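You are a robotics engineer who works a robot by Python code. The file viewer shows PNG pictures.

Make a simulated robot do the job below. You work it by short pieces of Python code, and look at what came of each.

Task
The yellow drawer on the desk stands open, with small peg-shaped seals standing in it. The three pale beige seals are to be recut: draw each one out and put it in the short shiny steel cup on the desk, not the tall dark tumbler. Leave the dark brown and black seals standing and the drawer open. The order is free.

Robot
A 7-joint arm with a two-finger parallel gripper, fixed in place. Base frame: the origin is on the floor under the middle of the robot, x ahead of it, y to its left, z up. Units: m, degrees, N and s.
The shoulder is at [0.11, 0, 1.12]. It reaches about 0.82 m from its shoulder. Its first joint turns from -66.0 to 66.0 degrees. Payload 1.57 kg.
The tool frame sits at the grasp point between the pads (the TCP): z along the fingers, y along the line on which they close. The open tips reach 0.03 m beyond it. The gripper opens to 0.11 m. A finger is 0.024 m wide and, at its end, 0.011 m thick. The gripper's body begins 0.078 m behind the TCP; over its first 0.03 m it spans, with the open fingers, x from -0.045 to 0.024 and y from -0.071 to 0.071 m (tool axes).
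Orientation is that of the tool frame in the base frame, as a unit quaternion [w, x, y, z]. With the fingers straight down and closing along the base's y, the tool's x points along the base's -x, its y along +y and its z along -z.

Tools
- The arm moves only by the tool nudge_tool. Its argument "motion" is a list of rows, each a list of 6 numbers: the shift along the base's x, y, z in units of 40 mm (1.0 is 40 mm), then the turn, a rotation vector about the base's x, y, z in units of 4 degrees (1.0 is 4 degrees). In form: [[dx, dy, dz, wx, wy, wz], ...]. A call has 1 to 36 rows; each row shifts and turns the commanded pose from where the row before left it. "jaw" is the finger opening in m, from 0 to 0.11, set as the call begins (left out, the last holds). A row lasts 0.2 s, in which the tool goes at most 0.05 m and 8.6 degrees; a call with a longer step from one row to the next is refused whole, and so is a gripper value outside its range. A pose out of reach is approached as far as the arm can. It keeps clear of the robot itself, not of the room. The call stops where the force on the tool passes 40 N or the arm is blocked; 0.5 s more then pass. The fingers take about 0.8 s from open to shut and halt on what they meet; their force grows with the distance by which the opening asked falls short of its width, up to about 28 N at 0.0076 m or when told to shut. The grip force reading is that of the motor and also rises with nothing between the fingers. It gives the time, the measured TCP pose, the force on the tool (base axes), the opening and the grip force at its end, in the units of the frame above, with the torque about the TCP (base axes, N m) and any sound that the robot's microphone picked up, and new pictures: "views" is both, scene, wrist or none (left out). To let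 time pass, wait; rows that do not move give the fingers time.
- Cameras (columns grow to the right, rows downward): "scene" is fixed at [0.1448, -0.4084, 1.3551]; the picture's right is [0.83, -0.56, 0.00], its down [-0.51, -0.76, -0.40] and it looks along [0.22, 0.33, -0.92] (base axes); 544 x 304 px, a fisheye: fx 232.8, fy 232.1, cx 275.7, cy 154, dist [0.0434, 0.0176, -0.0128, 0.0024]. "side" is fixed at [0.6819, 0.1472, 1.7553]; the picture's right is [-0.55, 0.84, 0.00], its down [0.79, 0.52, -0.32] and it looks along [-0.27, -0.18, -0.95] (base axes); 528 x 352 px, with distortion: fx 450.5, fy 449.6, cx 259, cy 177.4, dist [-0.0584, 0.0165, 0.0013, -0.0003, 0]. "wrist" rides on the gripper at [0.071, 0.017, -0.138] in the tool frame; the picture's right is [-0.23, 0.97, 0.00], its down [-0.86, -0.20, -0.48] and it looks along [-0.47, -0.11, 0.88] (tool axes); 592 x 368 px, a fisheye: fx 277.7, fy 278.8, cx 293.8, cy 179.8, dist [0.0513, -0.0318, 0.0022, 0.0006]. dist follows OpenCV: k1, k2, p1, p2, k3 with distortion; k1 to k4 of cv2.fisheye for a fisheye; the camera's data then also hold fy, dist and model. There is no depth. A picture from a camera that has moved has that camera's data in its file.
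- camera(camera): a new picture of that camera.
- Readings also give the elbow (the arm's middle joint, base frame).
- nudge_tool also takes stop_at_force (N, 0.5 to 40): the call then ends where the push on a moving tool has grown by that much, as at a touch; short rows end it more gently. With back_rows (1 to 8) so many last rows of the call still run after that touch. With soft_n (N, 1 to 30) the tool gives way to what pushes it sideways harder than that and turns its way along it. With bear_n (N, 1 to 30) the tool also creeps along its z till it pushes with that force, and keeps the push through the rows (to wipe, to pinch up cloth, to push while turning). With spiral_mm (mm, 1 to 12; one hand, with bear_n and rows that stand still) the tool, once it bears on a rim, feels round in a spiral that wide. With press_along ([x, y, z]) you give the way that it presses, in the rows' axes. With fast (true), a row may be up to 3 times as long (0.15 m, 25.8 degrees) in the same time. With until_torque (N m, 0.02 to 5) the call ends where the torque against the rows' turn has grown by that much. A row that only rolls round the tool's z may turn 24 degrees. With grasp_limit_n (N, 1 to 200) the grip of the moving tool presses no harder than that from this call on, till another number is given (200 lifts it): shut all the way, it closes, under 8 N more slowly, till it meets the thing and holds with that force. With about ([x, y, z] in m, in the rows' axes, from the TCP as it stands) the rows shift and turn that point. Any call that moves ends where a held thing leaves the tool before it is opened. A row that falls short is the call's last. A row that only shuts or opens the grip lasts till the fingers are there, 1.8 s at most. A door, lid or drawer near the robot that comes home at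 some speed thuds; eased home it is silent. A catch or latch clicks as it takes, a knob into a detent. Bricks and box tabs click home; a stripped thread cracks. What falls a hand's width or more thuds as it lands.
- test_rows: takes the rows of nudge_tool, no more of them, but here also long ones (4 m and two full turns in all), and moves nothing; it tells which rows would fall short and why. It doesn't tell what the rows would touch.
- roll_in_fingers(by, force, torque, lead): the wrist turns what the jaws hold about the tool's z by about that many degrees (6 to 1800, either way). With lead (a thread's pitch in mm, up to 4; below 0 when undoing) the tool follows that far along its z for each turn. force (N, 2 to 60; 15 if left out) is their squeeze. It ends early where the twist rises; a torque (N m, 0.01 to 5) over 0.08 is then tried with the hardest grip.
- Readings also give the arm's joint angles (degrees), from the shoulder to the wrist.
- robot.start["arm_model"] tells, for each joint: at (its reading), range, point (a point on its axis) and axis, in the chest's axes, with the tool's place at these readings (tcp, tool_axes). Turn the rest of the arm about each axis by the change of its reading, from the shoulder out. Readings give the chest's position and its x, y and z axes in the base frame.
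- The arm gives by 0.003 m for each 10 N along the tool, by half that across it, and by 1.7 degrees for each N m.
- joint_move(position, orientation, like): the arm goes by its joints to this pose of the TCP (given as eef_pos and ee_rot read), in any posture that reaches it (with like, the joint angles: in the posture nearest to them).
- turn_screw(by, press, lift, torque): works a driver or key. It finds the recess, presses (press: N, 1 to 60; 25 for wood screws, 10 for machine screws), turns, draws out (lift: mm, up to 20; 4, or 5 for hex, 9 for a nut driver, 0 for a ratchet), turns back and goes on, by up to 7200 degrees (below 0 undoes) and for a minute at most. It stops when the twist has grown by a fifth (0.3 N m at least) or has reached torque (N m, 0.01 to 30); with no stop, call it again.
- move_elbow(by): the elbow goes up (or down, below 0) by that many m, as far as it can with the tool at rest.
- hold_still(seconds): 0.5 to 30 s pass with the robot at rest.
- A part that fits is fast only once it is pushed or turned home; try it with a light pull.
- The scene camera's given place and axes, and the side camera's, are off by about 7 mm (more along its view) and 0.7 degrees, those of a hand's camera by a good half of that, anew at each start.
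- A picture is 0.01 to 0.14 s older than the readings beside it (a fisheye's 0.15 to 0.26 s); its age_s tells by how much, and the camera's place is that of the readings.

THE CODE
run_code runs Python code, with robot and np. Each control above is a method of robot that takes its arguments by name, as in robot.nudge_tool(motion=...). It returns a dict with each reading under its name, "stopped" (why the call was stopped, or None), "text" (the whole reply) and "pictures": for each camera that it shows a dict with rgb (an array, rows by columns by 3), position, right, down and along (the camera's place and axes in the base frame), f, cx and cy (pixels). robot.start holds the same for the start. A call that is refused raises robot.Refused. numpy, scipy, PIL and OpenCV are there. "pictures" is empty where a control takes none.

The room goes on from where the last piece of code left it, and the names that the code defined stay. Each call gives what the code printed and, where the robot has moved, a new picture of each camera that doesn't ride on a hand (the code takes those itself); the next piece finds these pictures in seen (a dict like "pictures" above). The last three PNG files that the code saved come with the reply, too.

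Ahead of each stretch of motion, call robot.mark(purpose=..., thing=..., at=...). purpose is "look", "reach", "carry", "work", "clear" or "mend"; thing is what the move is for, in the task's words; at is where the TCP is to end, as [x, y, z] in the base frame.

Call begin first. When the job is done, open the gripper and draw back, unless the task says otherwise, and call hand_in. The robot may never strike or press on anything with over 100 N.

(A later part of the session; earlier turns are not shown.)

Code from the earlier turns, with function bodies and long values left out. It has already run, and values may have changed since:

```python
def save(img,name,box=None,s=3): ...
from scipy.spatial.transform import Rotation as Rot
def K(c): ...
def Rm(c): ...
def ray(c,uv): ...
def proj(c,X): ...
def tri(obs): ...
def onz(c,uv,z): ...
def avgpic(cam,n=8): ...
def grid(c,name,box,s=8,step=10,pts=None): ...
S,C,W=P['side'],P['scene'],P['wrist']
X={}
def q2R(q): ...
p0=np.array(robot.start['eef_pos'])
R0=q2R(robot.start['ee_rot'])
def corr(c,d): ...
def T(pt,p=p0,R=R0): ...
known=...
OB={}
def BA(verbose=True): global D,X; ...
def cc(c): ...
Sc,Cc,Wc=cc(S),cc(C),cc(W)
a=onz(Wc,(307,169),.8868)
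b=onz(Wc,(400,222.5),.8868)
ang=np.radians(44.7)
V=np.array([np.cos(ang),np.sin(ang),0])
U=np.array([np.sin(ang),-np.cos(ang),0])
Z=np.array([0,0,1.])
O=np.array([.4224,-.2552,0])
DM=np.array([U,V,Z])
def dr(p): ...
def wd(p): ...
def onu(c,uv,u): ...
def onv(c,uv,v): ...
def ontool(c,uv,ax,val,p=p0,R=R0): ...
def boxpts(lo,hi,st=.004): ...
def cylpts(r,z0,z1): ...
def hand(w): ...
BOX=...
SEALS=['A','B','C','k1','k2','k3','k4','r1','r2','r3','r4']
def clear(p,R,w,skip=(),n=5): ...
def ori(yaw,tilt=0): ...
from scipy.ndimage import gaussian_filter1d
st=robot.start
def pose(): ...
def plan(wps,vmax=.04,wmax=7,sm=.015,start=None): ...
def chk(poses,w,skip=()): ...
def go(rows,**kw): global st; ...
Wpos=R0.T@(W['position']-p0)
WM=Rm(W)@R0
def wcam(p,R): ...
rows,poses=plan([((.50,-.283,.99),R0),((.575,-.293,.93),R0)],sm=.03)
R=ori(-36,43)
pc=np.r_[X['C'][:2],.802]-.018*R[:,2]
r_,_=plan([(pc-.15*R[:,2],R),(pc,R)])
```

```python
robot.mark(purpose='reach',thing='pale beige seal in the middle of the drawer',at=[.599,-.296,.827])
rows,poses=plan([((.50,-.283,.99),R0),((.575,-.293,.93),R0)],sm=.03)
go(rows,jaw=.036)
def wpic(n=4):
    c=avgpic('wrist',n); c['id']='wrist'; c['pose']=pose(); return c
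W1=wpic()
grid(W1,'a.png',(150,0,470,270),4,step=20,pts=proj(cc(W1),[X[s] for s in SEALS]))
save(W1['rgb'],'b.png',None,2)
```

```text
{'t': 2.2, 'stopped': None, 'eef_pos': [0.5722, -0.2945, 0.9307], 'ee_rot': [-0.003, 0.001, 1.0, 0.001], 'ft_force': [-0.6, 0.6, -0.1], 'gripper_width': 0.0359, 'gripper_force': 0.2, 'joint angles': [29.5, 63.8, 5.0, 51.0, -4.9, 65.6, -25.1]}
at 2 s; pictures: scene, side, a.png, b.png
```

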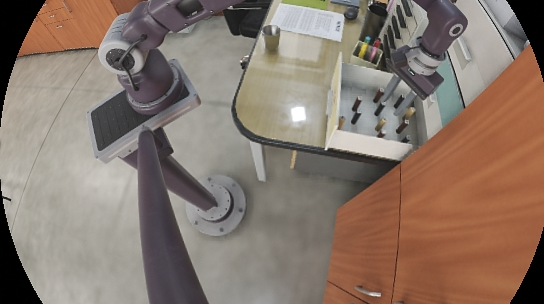

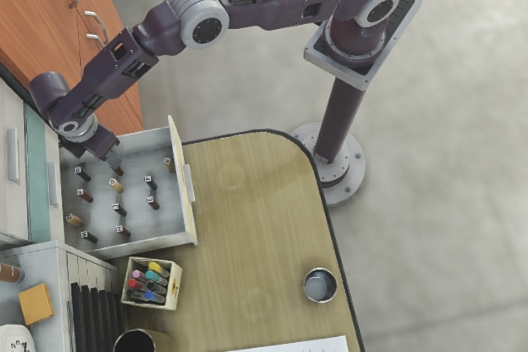

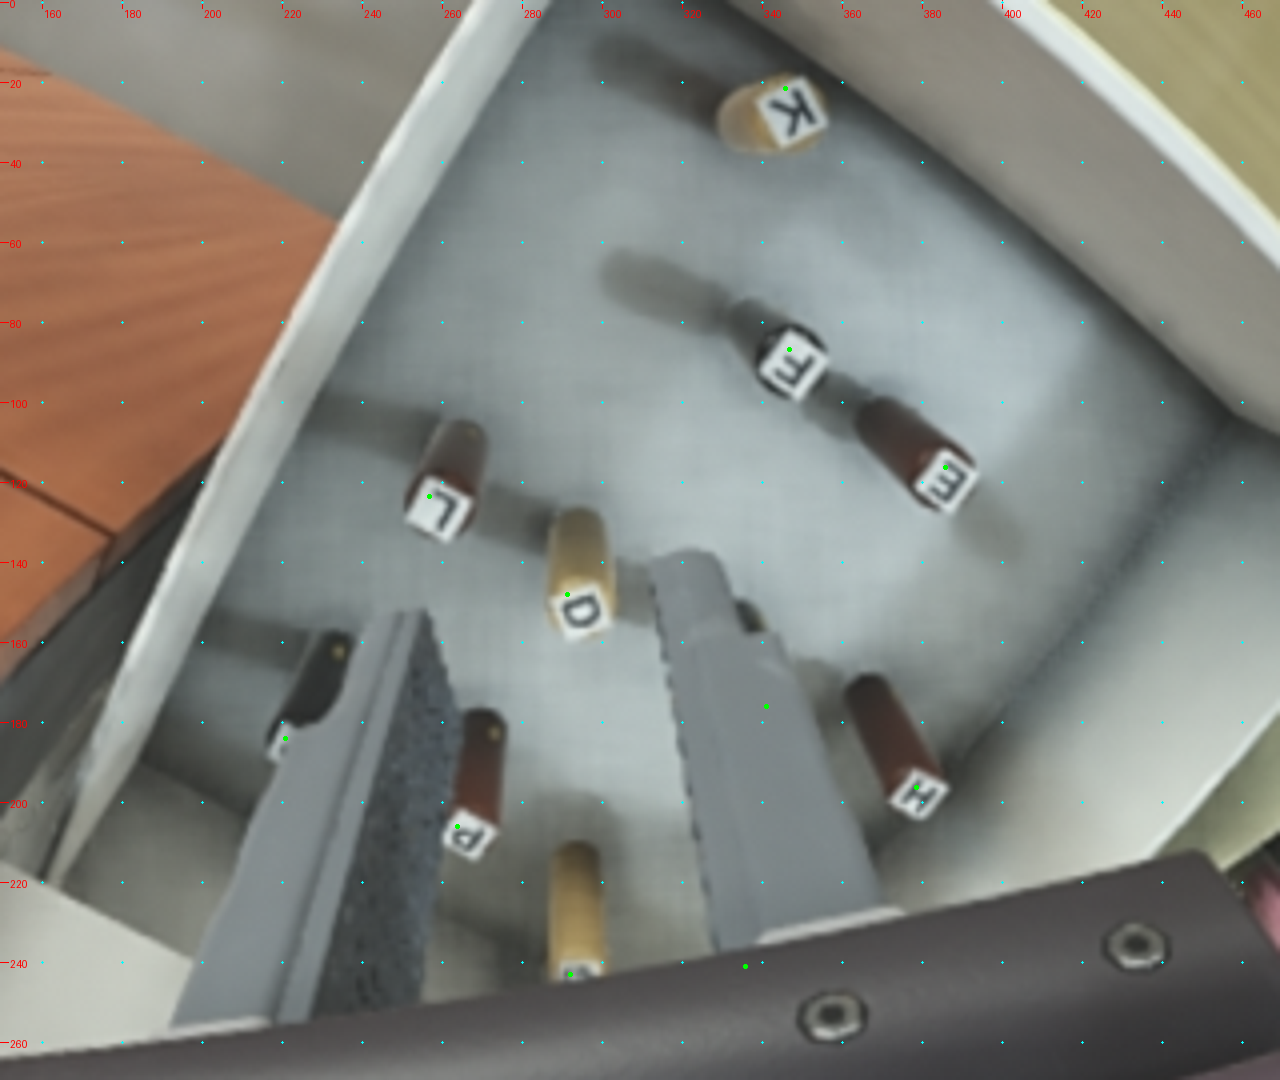

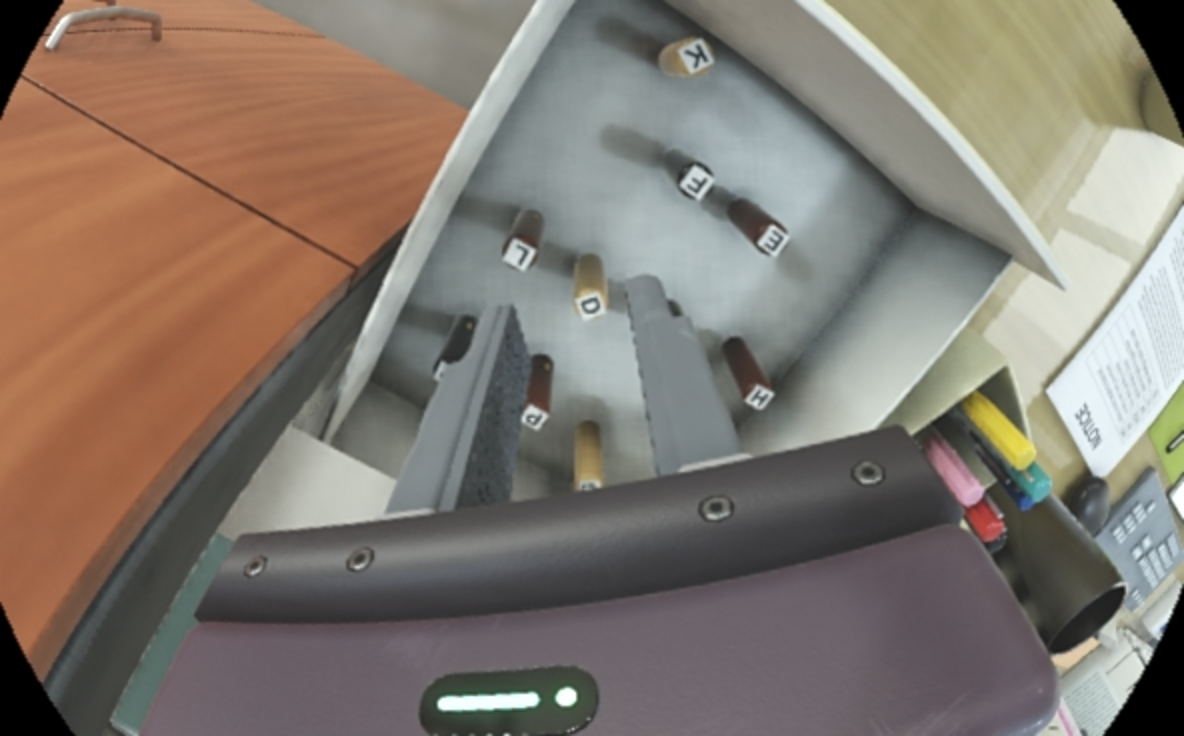

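```python
r=robot.camera(camera='wrist'); print(r['text']); print(r.keys()); print(W1['position'], pose()[0]+pose()[1]@Wpos)
C1=avgpic('scene',6);C1['id']='scene';S1=avgpic('side',4);S1['id']='side'
grid(C1,'a.png',(320,40,450,160),9,pts=proj(cc(C1),[X[s] for s in SEALS]))
grid(S1,'b.png',(20,60,150,200),8)
grid(W1,'c.png',(240,10,400,250),6)
```

```text
taken
dict_keys(['stopped', 'text', 'taken', 'pictures'])
[ 0.5017 -0.278   1.0687] [ 0.501  -0.2786  1.0695]
at 2 s; pictures: a.png, b.png, c.png
```

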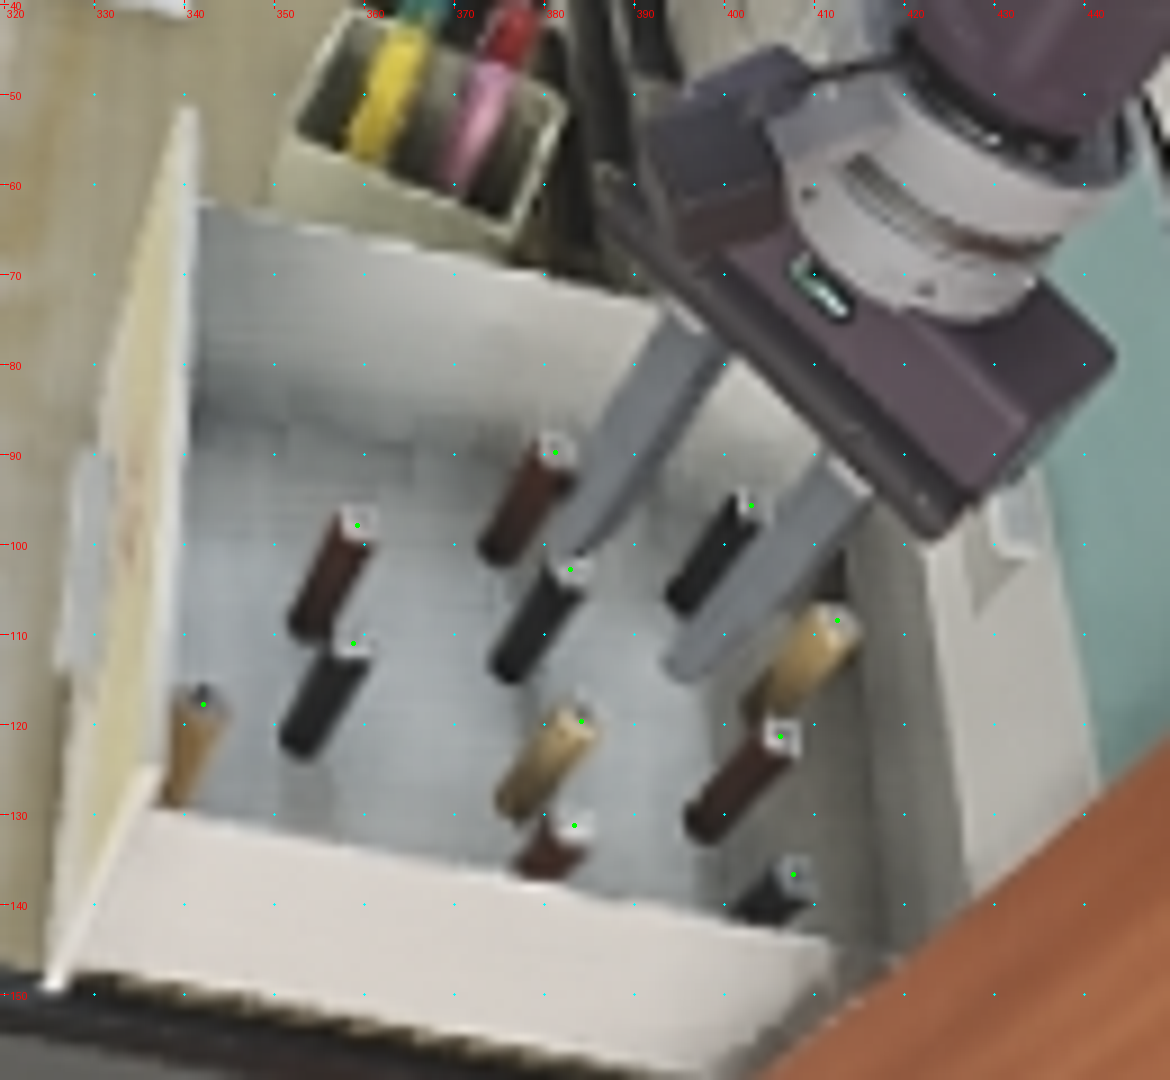

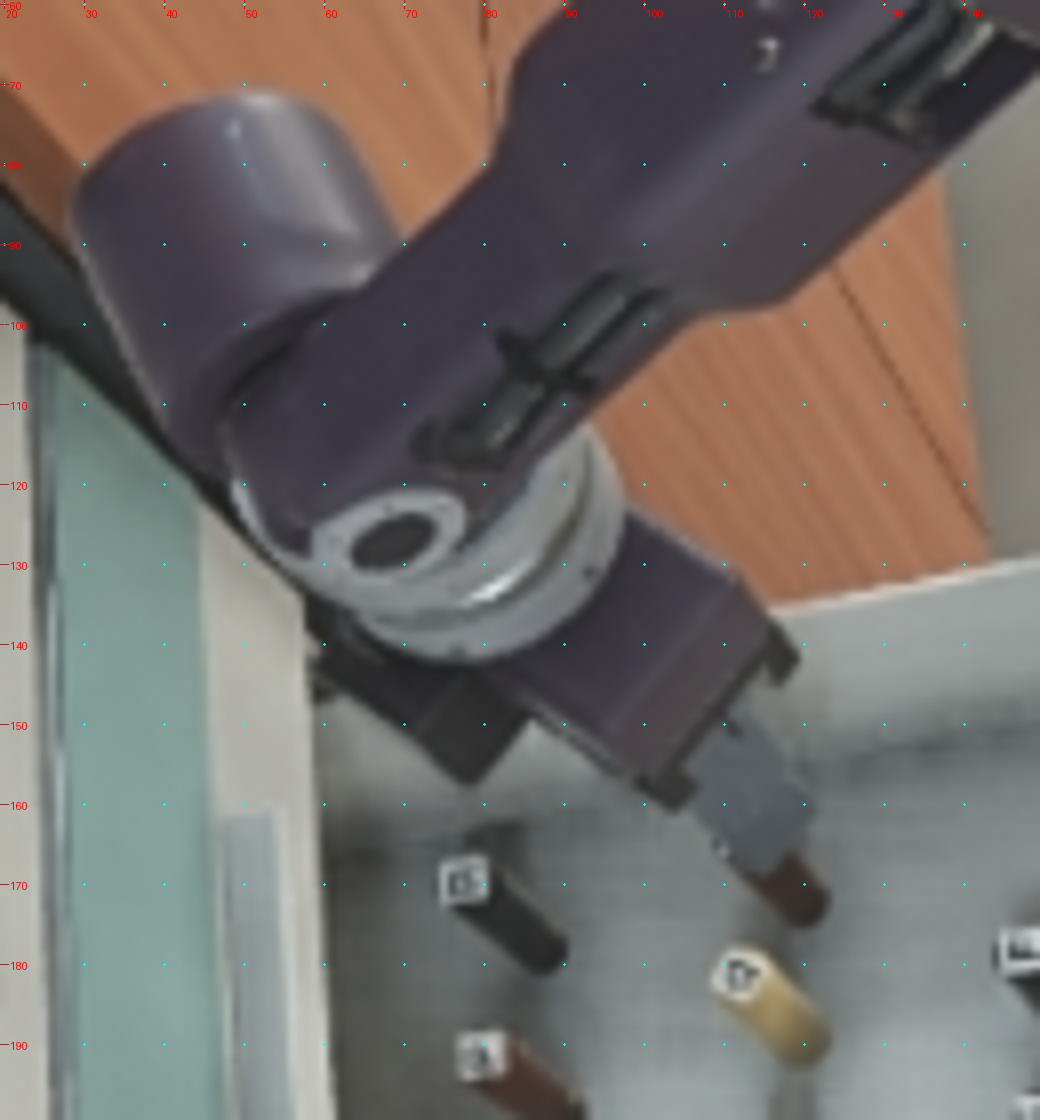

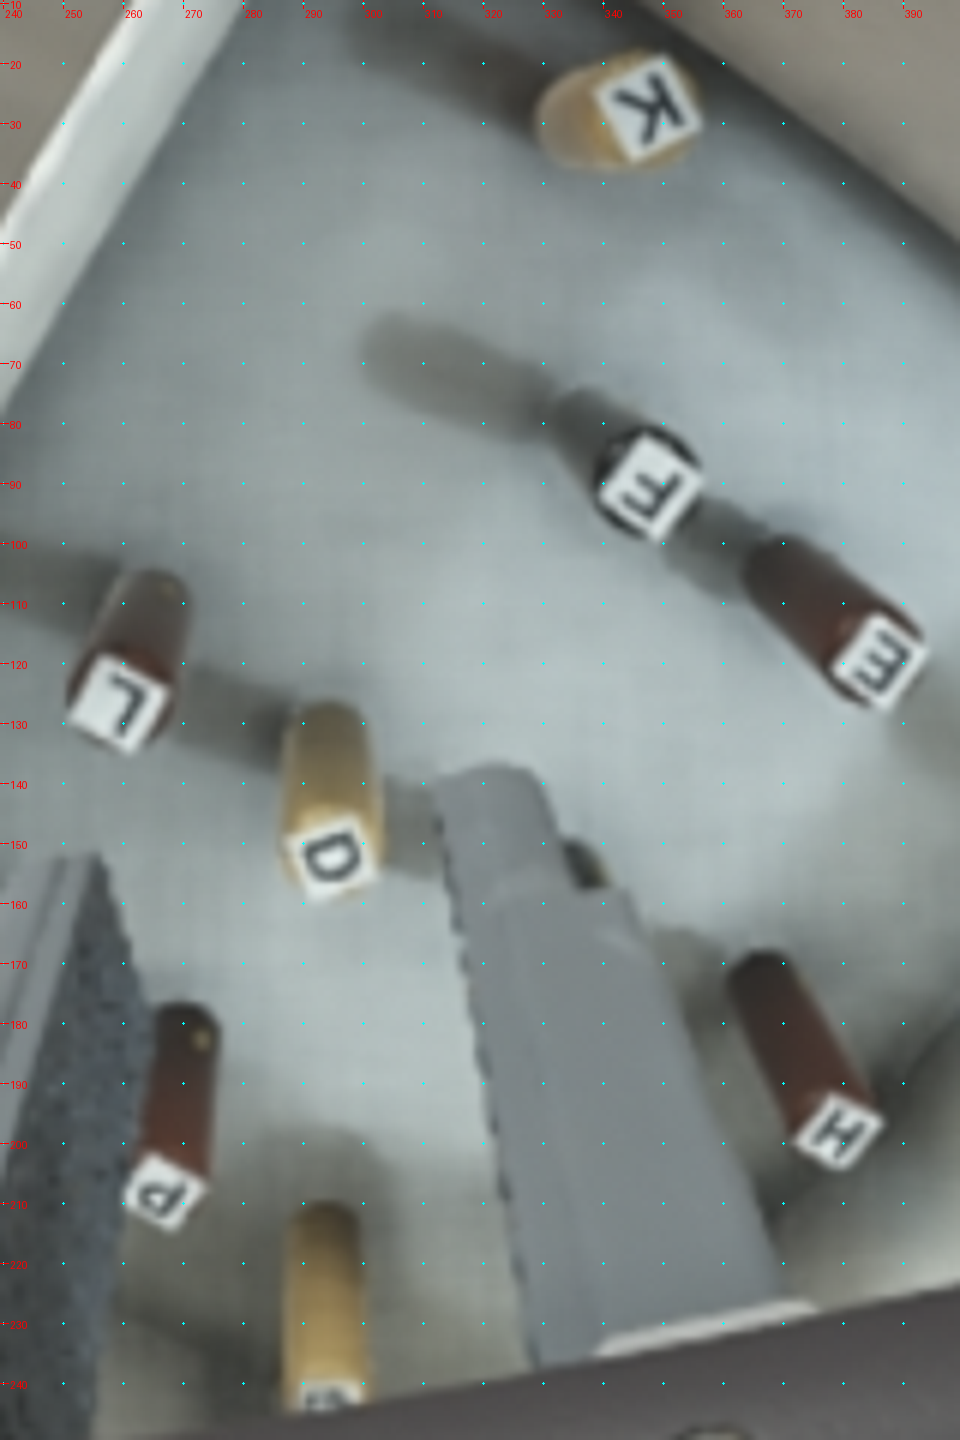

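```python
def pose_from(c):
    R=Rm(c).T@WM; return np.array(c['position'])-R@Wpos,R
p1,R1=pose_from(W1); print(p1,Rot.from_matrix(R1@R0.T).as_rotvec(degrees=True),Wpos, Rot.from_matrix(pose()[1]@R0.T).as_rotvec(degrees=True))
for k,uv in {'A':(347.4,27.5),'k4':(347.6,90.3),'r4':(385.8,119.7),'r2':(259.2,126.7),'B':(294.6,152.2),'r1':(266.7,208),'r3':(379.2,198)}.items():
    OB[k].append((W1,uv,.4))
OB['C'].append((W1,(294,243.3),1.))
for k,uv in {'k4':(358.6,110.9),'r4':(359.2,97.5),'k3':(383.1,102.8),'r3':(381.3,89.5)}.items(): OB[k].append((C,uv,.4))
OB['Bbase'].append((W1,(294.4,132),1.))
OB['Cbase']=[(W1,(293.3,214),1),(S,(79.6,223.3),1),(C,(404.5,118),1)]
OB['front_top_L']=[(W1,(533,144),1.5),(C,(340.3,51.5),1),(S,(186.8,232),1.5)]
OB['d2_botR']=[(W1,(144,213),1.5),(S,(57.5,134),1.5)]
known+=[(W1,T((.012,-.018,.03),p1,R1),(255.8,151.3),1.5),(W1,T((.012,.018,.03),p1,R1),(311.3,139),1.5)]
BA()
for k in X: print(k,dr(X[k]))
```

```text
[ 0.5732 -0.2937  0.9301] [ 0.1634  0.2226 -0.0476] [ 0.0721  0.016  -0.1383] [ 0.1146  0.3438 -0.1146]
known wrist [ 1.9 -0.5]
known wrist [2.  0.9]
known wrist [-1.7  0. ]
known wrist [-1.1  1.9]
known side [ 0.7 -0.3]
known side [-0.4 -0.3]
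known side [-0.3 -0.1]
known side [ 0.  -0.6]
known scene [-0.   0.6]
known scene [ 0.7 -0.2]
known scene [-0.8 -0.6]
known scene [-0.6 -0.2]
known wrist [ 1.2 -0.6]
known wrist [-0.7  0.1]
A [ 0.4964 -0.2224  0.8111] [(-0.0, 0.3), (0.3, -0.1), (-0.0, -0.2)]
B [ 0.6041 -0.2945  0.8113] [(0.2, 0.3), (0.6, -0.7), (-0.2, -0.1)]
C [ 0.7205 -0.3212  0.8122] [(0.2, 0.0), (0.1, 0.1), (-0.2, 0.4)]
k1 [ 0.6253 -0.3776  0.8119] [(0.2, 0.0), (0.3, 0.1)]
r1 [ 0.6624 -0.3394  0.8118] [(0.0, 0.1), (-0.1, -0.2), (-0.1, -0.0)]
k2 [ 0.7309 -0.2694  0.8119] [(-0.1, 0.0), (-0.2, 0.0)]
r2 [ 0.5702 -0.3219  0.8117] [(0.1, -0.1), (0.1, 0.1), (0.2, 0.1), (-0.1, -0.0)]
k3 [ 0.6442 -0.2518  0.8118] [(-0.1, -0.0), (-0.2, -0.0)]
r3 [ 0.6788 -0.2131  0.812 ] [(0.1, 0.1), (-0.0, 0.0), (-0.1, 0.1)]
k4 [ 0.5537 -0.2323  0.8118] [(0.0, -0.2), (0.0, -0.0), (0.1, 0.1), (0.1, 0.2)]
r4 [ 0.5894 -0.1985  0.8118] [(0.0, -0.0), (-0.1, 0.1), (0.2, -0.0), (0.1, 0.4)]
front_top_R [ 0.4235 -0.2547  0.8841] [(-0.2, -0.2), (0.6, 0.1), (0.3, -0.2)]
front_bot_R [ 0.4257 -0.2539  0.7325] [(-0.6, 0.1), (-0.1, 0.3)]
k4base [ 0.5543 -0.2319  0.751 ] [(-0.4, -0.1), (0.2, -0.2)]
r4base [ 0.5901 -0.1979  0.7512] [(-0.4, -0.0), (0.2, 0.0), (-0.4, 0.2)]
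r2base [ 0.5707 -0.3218  0.7512] [(-0.3, -0.1), (0.2, -0.1)]
Bbase [ 0.6037 -0.2935  0.7517] [(-0.1, -0.5), (0.2, -0.5), (-0.3, 0.1), (0.0, 0.5)]
r1base [ 0.6631 -0.3396  0.75  ] [(-0.2, -0.0), (-0.3, -0.0)]
k2base [ 0.7311 -0.2679  0.7533] [(-0.3, -0.0), (-0.4, -0.0)]
cuprim [0.5416 0.2104 0.8132] [(-0.2, 0.1), (-0.3, -0.2), (-0.0, -0.1)]
cupbot [0.5422 0.2106 0.7396] [(-0.1, 0.0), (-0.4, -0.9), (-0.4, -0.1)]
h2_R [ 0.6462 -0.3552  0.9454] [(0.0, 0.0), (0.1, 0.0)]
h2_L [ 0.7092 -0.2913  0.9472] [(-0.4, -0.1), (-0.8, -0.0)]
h3_R [ 0.6451 -0.3541  1.0989] [(0.3, 0.1), (0.5, 0.0)]
h3_L [ 0.7075 -0.2892  1.1023] [(-0.2, -0.1), (-0.4, 0.0)]
d2_topL [ 0.7808 -0.2404  1.0373] [(-0.3, -0.1), (-0.7, 0.0)]
box_top [ 0.7516 -0.192   1.0548] [(0.2, 0.0), (0.3, -0.0)]
h1_R [ 0.4731 -0.181   0.7967] [(-0.4, 0.1), (-0.2, -0.2), (-0.0, -0.1)]
h1_L [ 0.5356 -0.1177  0.7972] [(0.1, -0.0), (0.1, 0.0)]
Cbase [ 0.7201 -0.3208  0.7509] [(0.2, 0.3), (-0.1, -0.2), (-0.8, 0.7)]
front_top_L [ 0.6102 -0.0683  0.8826] [(0.2, -0.2), (0.3, 0.1), (-0.0, 0.2)]
d2_botR [ 0.5932 -0.4223  0.8945] [(0.1, -0.0), (-0.1, -0.2)]
{'side': array([-0.0009, -0.0011, -0.0115,  0.0064, -0.0032,  0.0061]), 'scene': array([ 0.0007, -0.0057,  0.0107,  0.006 , -0.0022, -0.0018]), 'wrist': array([ 0.0023, -0.0033, -0.0025, -0.0013, -0.0146,  0.0027])} 21.24021912934337
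A [0.0287 0.0756 0.8111]
B [0.1557 0.1015 0.8113]
C [0.2566 0.1655 0.8122]
k1 [0.2297 0.0581 0.8119]
r1 [0.2287 0.1114 0.8118]
k2 [0.2271 0.2093 0.8119]
r2 [0.1514 0.0582 0.8117]
k3 [0.1536 0.1601 0.8118]
r3 [0.1504 0.2119 0.812 ]
k4 [0.0761 0.1094 0.8118]
r4 [0.0772 0.1586 0.8118]
front_top_R [0.0004 0.0011 0.8841]
front_bot_R [0.0014 0.0033 0.7325]
k4base [0.0762 0.1102 0.751 ]
r4base [0.0772 0.1595 0.7512]
r2base [0.1516 0.0586 0.7512]
Bbase [0.1548 0.102  0.7517]
r1base [0.2293 0.1117 0.75  ]
k2base [0.2262 0.2105 0.7533]
cuprim [-0.247   0.4122  0.8132]
cupbot [-0.2469  0.4128  0.7396]
h2_R [0.2285 0.0887 0.9454]
h2_L [0.2274 0.1785 0.9472]
h3_R [0.2269 0.0887 1.0989]
h3_L [0.2247 0.1787 1.1023]
d2_topL [0.2416 0.2652 1.0373]
box_top [0.1866 0.2784 1.0548]
h1_R [-0.0171  0.0882  0.7967]
h1_L [-0.0181  0.1772  0.7972]
Cbase [0.256  0.1655 0.7509]
front_top_L [-0.0008  0.265   0.8826]
d2_botR [0.2389 0.0038 0.8945]
at 2 s; pictures: none, as the robot has not moved
```

```python
Wpos=np.array([.0712,.0168,-.1381])
BOX={'front':((-.004,0,.73),(.004,.266,.886)),'sideR':((0,.005,.74),(.3,.011,.847)),'sideL':((0,.251,.74),(.3,.258,.847)),'floor':((0,0,.7),(.3,.26,.753)),
'cab':((.240,-.003,.887),(.5,.268,1.2)),'h2':((.225,.086,.938),(.242,.18,.953)),'h3':((.224,.086,1.092),(.242,.18,1.107)),'box':((.184,.274,.73),(.5,.55,1.057))}
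rows,poses=plan([((.603,-.295,.885),R0),((.6035,-.295,.857),R0)],vmax=.028)
chk(poses,.036)
robot.mark(purpose='reach',thing='pale beige seal in the middle of the drawer',at=[.604,-.295,.823])
go(rows)
W2=wpic(); p2,R2=pose_from(W2); print(p2)
grid(W2,'a.png',(150,0,470,270),4,step=20,pts=proj(cc(W2),[X[s] for s in SEALS]))
grid(W2,'b.png',(235,105,345,205),10,pts=proj(cc(W2),[X['B']]))
```

```text
6 rows [((13.9, 6), ('fing', 'B')), ((14.7, 6), ('body', 'h2')), ((16.5, 6), ('fing', 'r2')), ((23.4, 6), ('flange', 'h3')), ((24.5, 4), ('bump', 'h2')), ((28.7, 4), ('body', 'cab'))]
{'t': 3.8, 'stopped': None, 'eef_pos': [0.606, -0.294, 0.8554], 'ee_rot': [0.001, 0.0, 1.0, 0.0], 'ft_force': [-0.9, 0.6, 0.3], 'gripper_width': 0.0359, 'gripper_force': 0.1, 'joint angles': [27.9, 79.5, 7.9, 32.1, -8.4, 68.6, -23.3]}
[ 0.6045 -0.2937  0.8552]
at 4 s; pictures: scene, side, a.png, b.png
```

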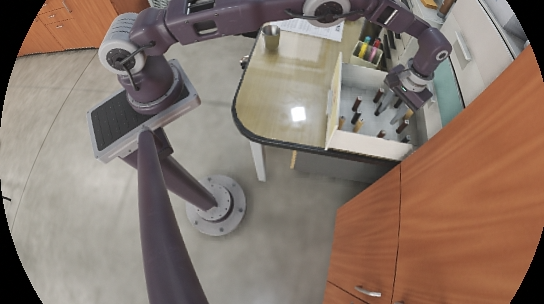

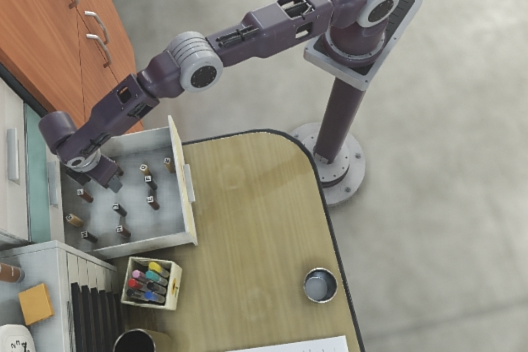

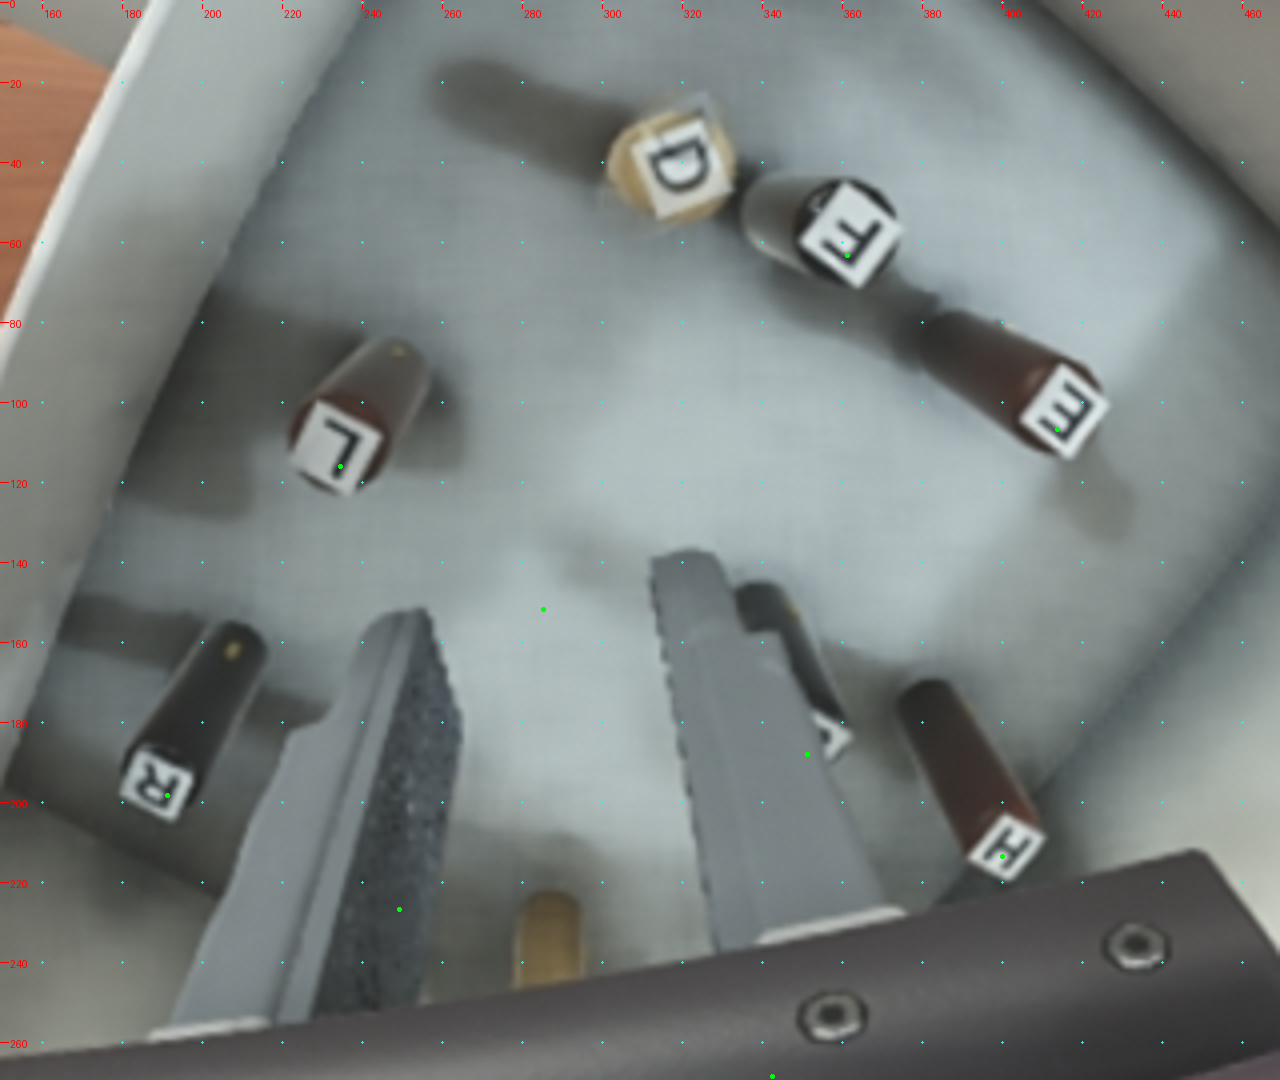

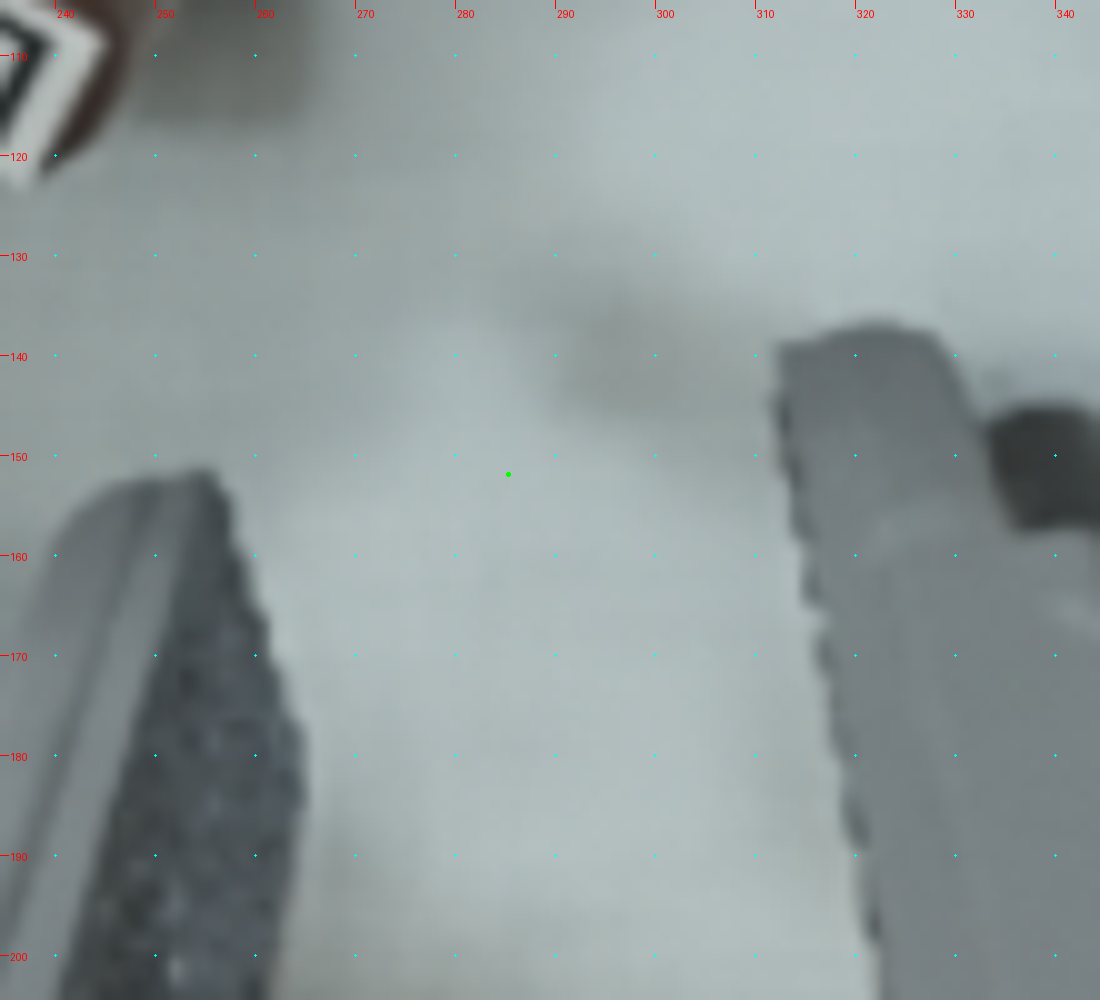

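```python
print(st['text'])
W3=wpic(); S3=avgpic('side',5);S3['id']='side';C3=avgpic('scene',5);C3['id']='scene'
print(pose_from(W3)[0])
grid(W3,'a.png',(170,0,440,240),5,step=10,pts=proj(cc(W3),[X[s] for s in SEALS]))
grid(S3,'b.png',(50,105,210,265),8,pts=proj(cc(S3),[X[s] for s in SEALS]))
grid(C3,'c.png',(320,40,450,160),9,pts=proj(cc(C3),[X[s] for s in SEALS]))
```

```text
t: 3.8
eef_pos: [0.606, -0.294, 0.8554]
ee_rot: [0.001, 0.0, 1.0, 0.0]
ft_force: [-0.9, 0.6, 0.3]
ft_torque: [0.01, 0.02, 0.0]
gripper_width: 0.0359
gripper_force: 0.1
joint angles: [27.9, 79.5, 7.9, 32.1, -8.4, 68.6, -23.3]
elbow: [0.4083, -0.1547, 1.1534]
joints allow a turn about the tool's z of: [200.0, -160.0]
chest position: [0.1108, -0.0001, 1.1198]
chest axes: [[1.0, 0.0, 0.0], [0.0, 1.0, 0.0], [0.0, 0.0, 1.0]]
[ 0.6045 -0.2937  0.8552]
at 4 s; pictures: a.png, b.png, c.png
```

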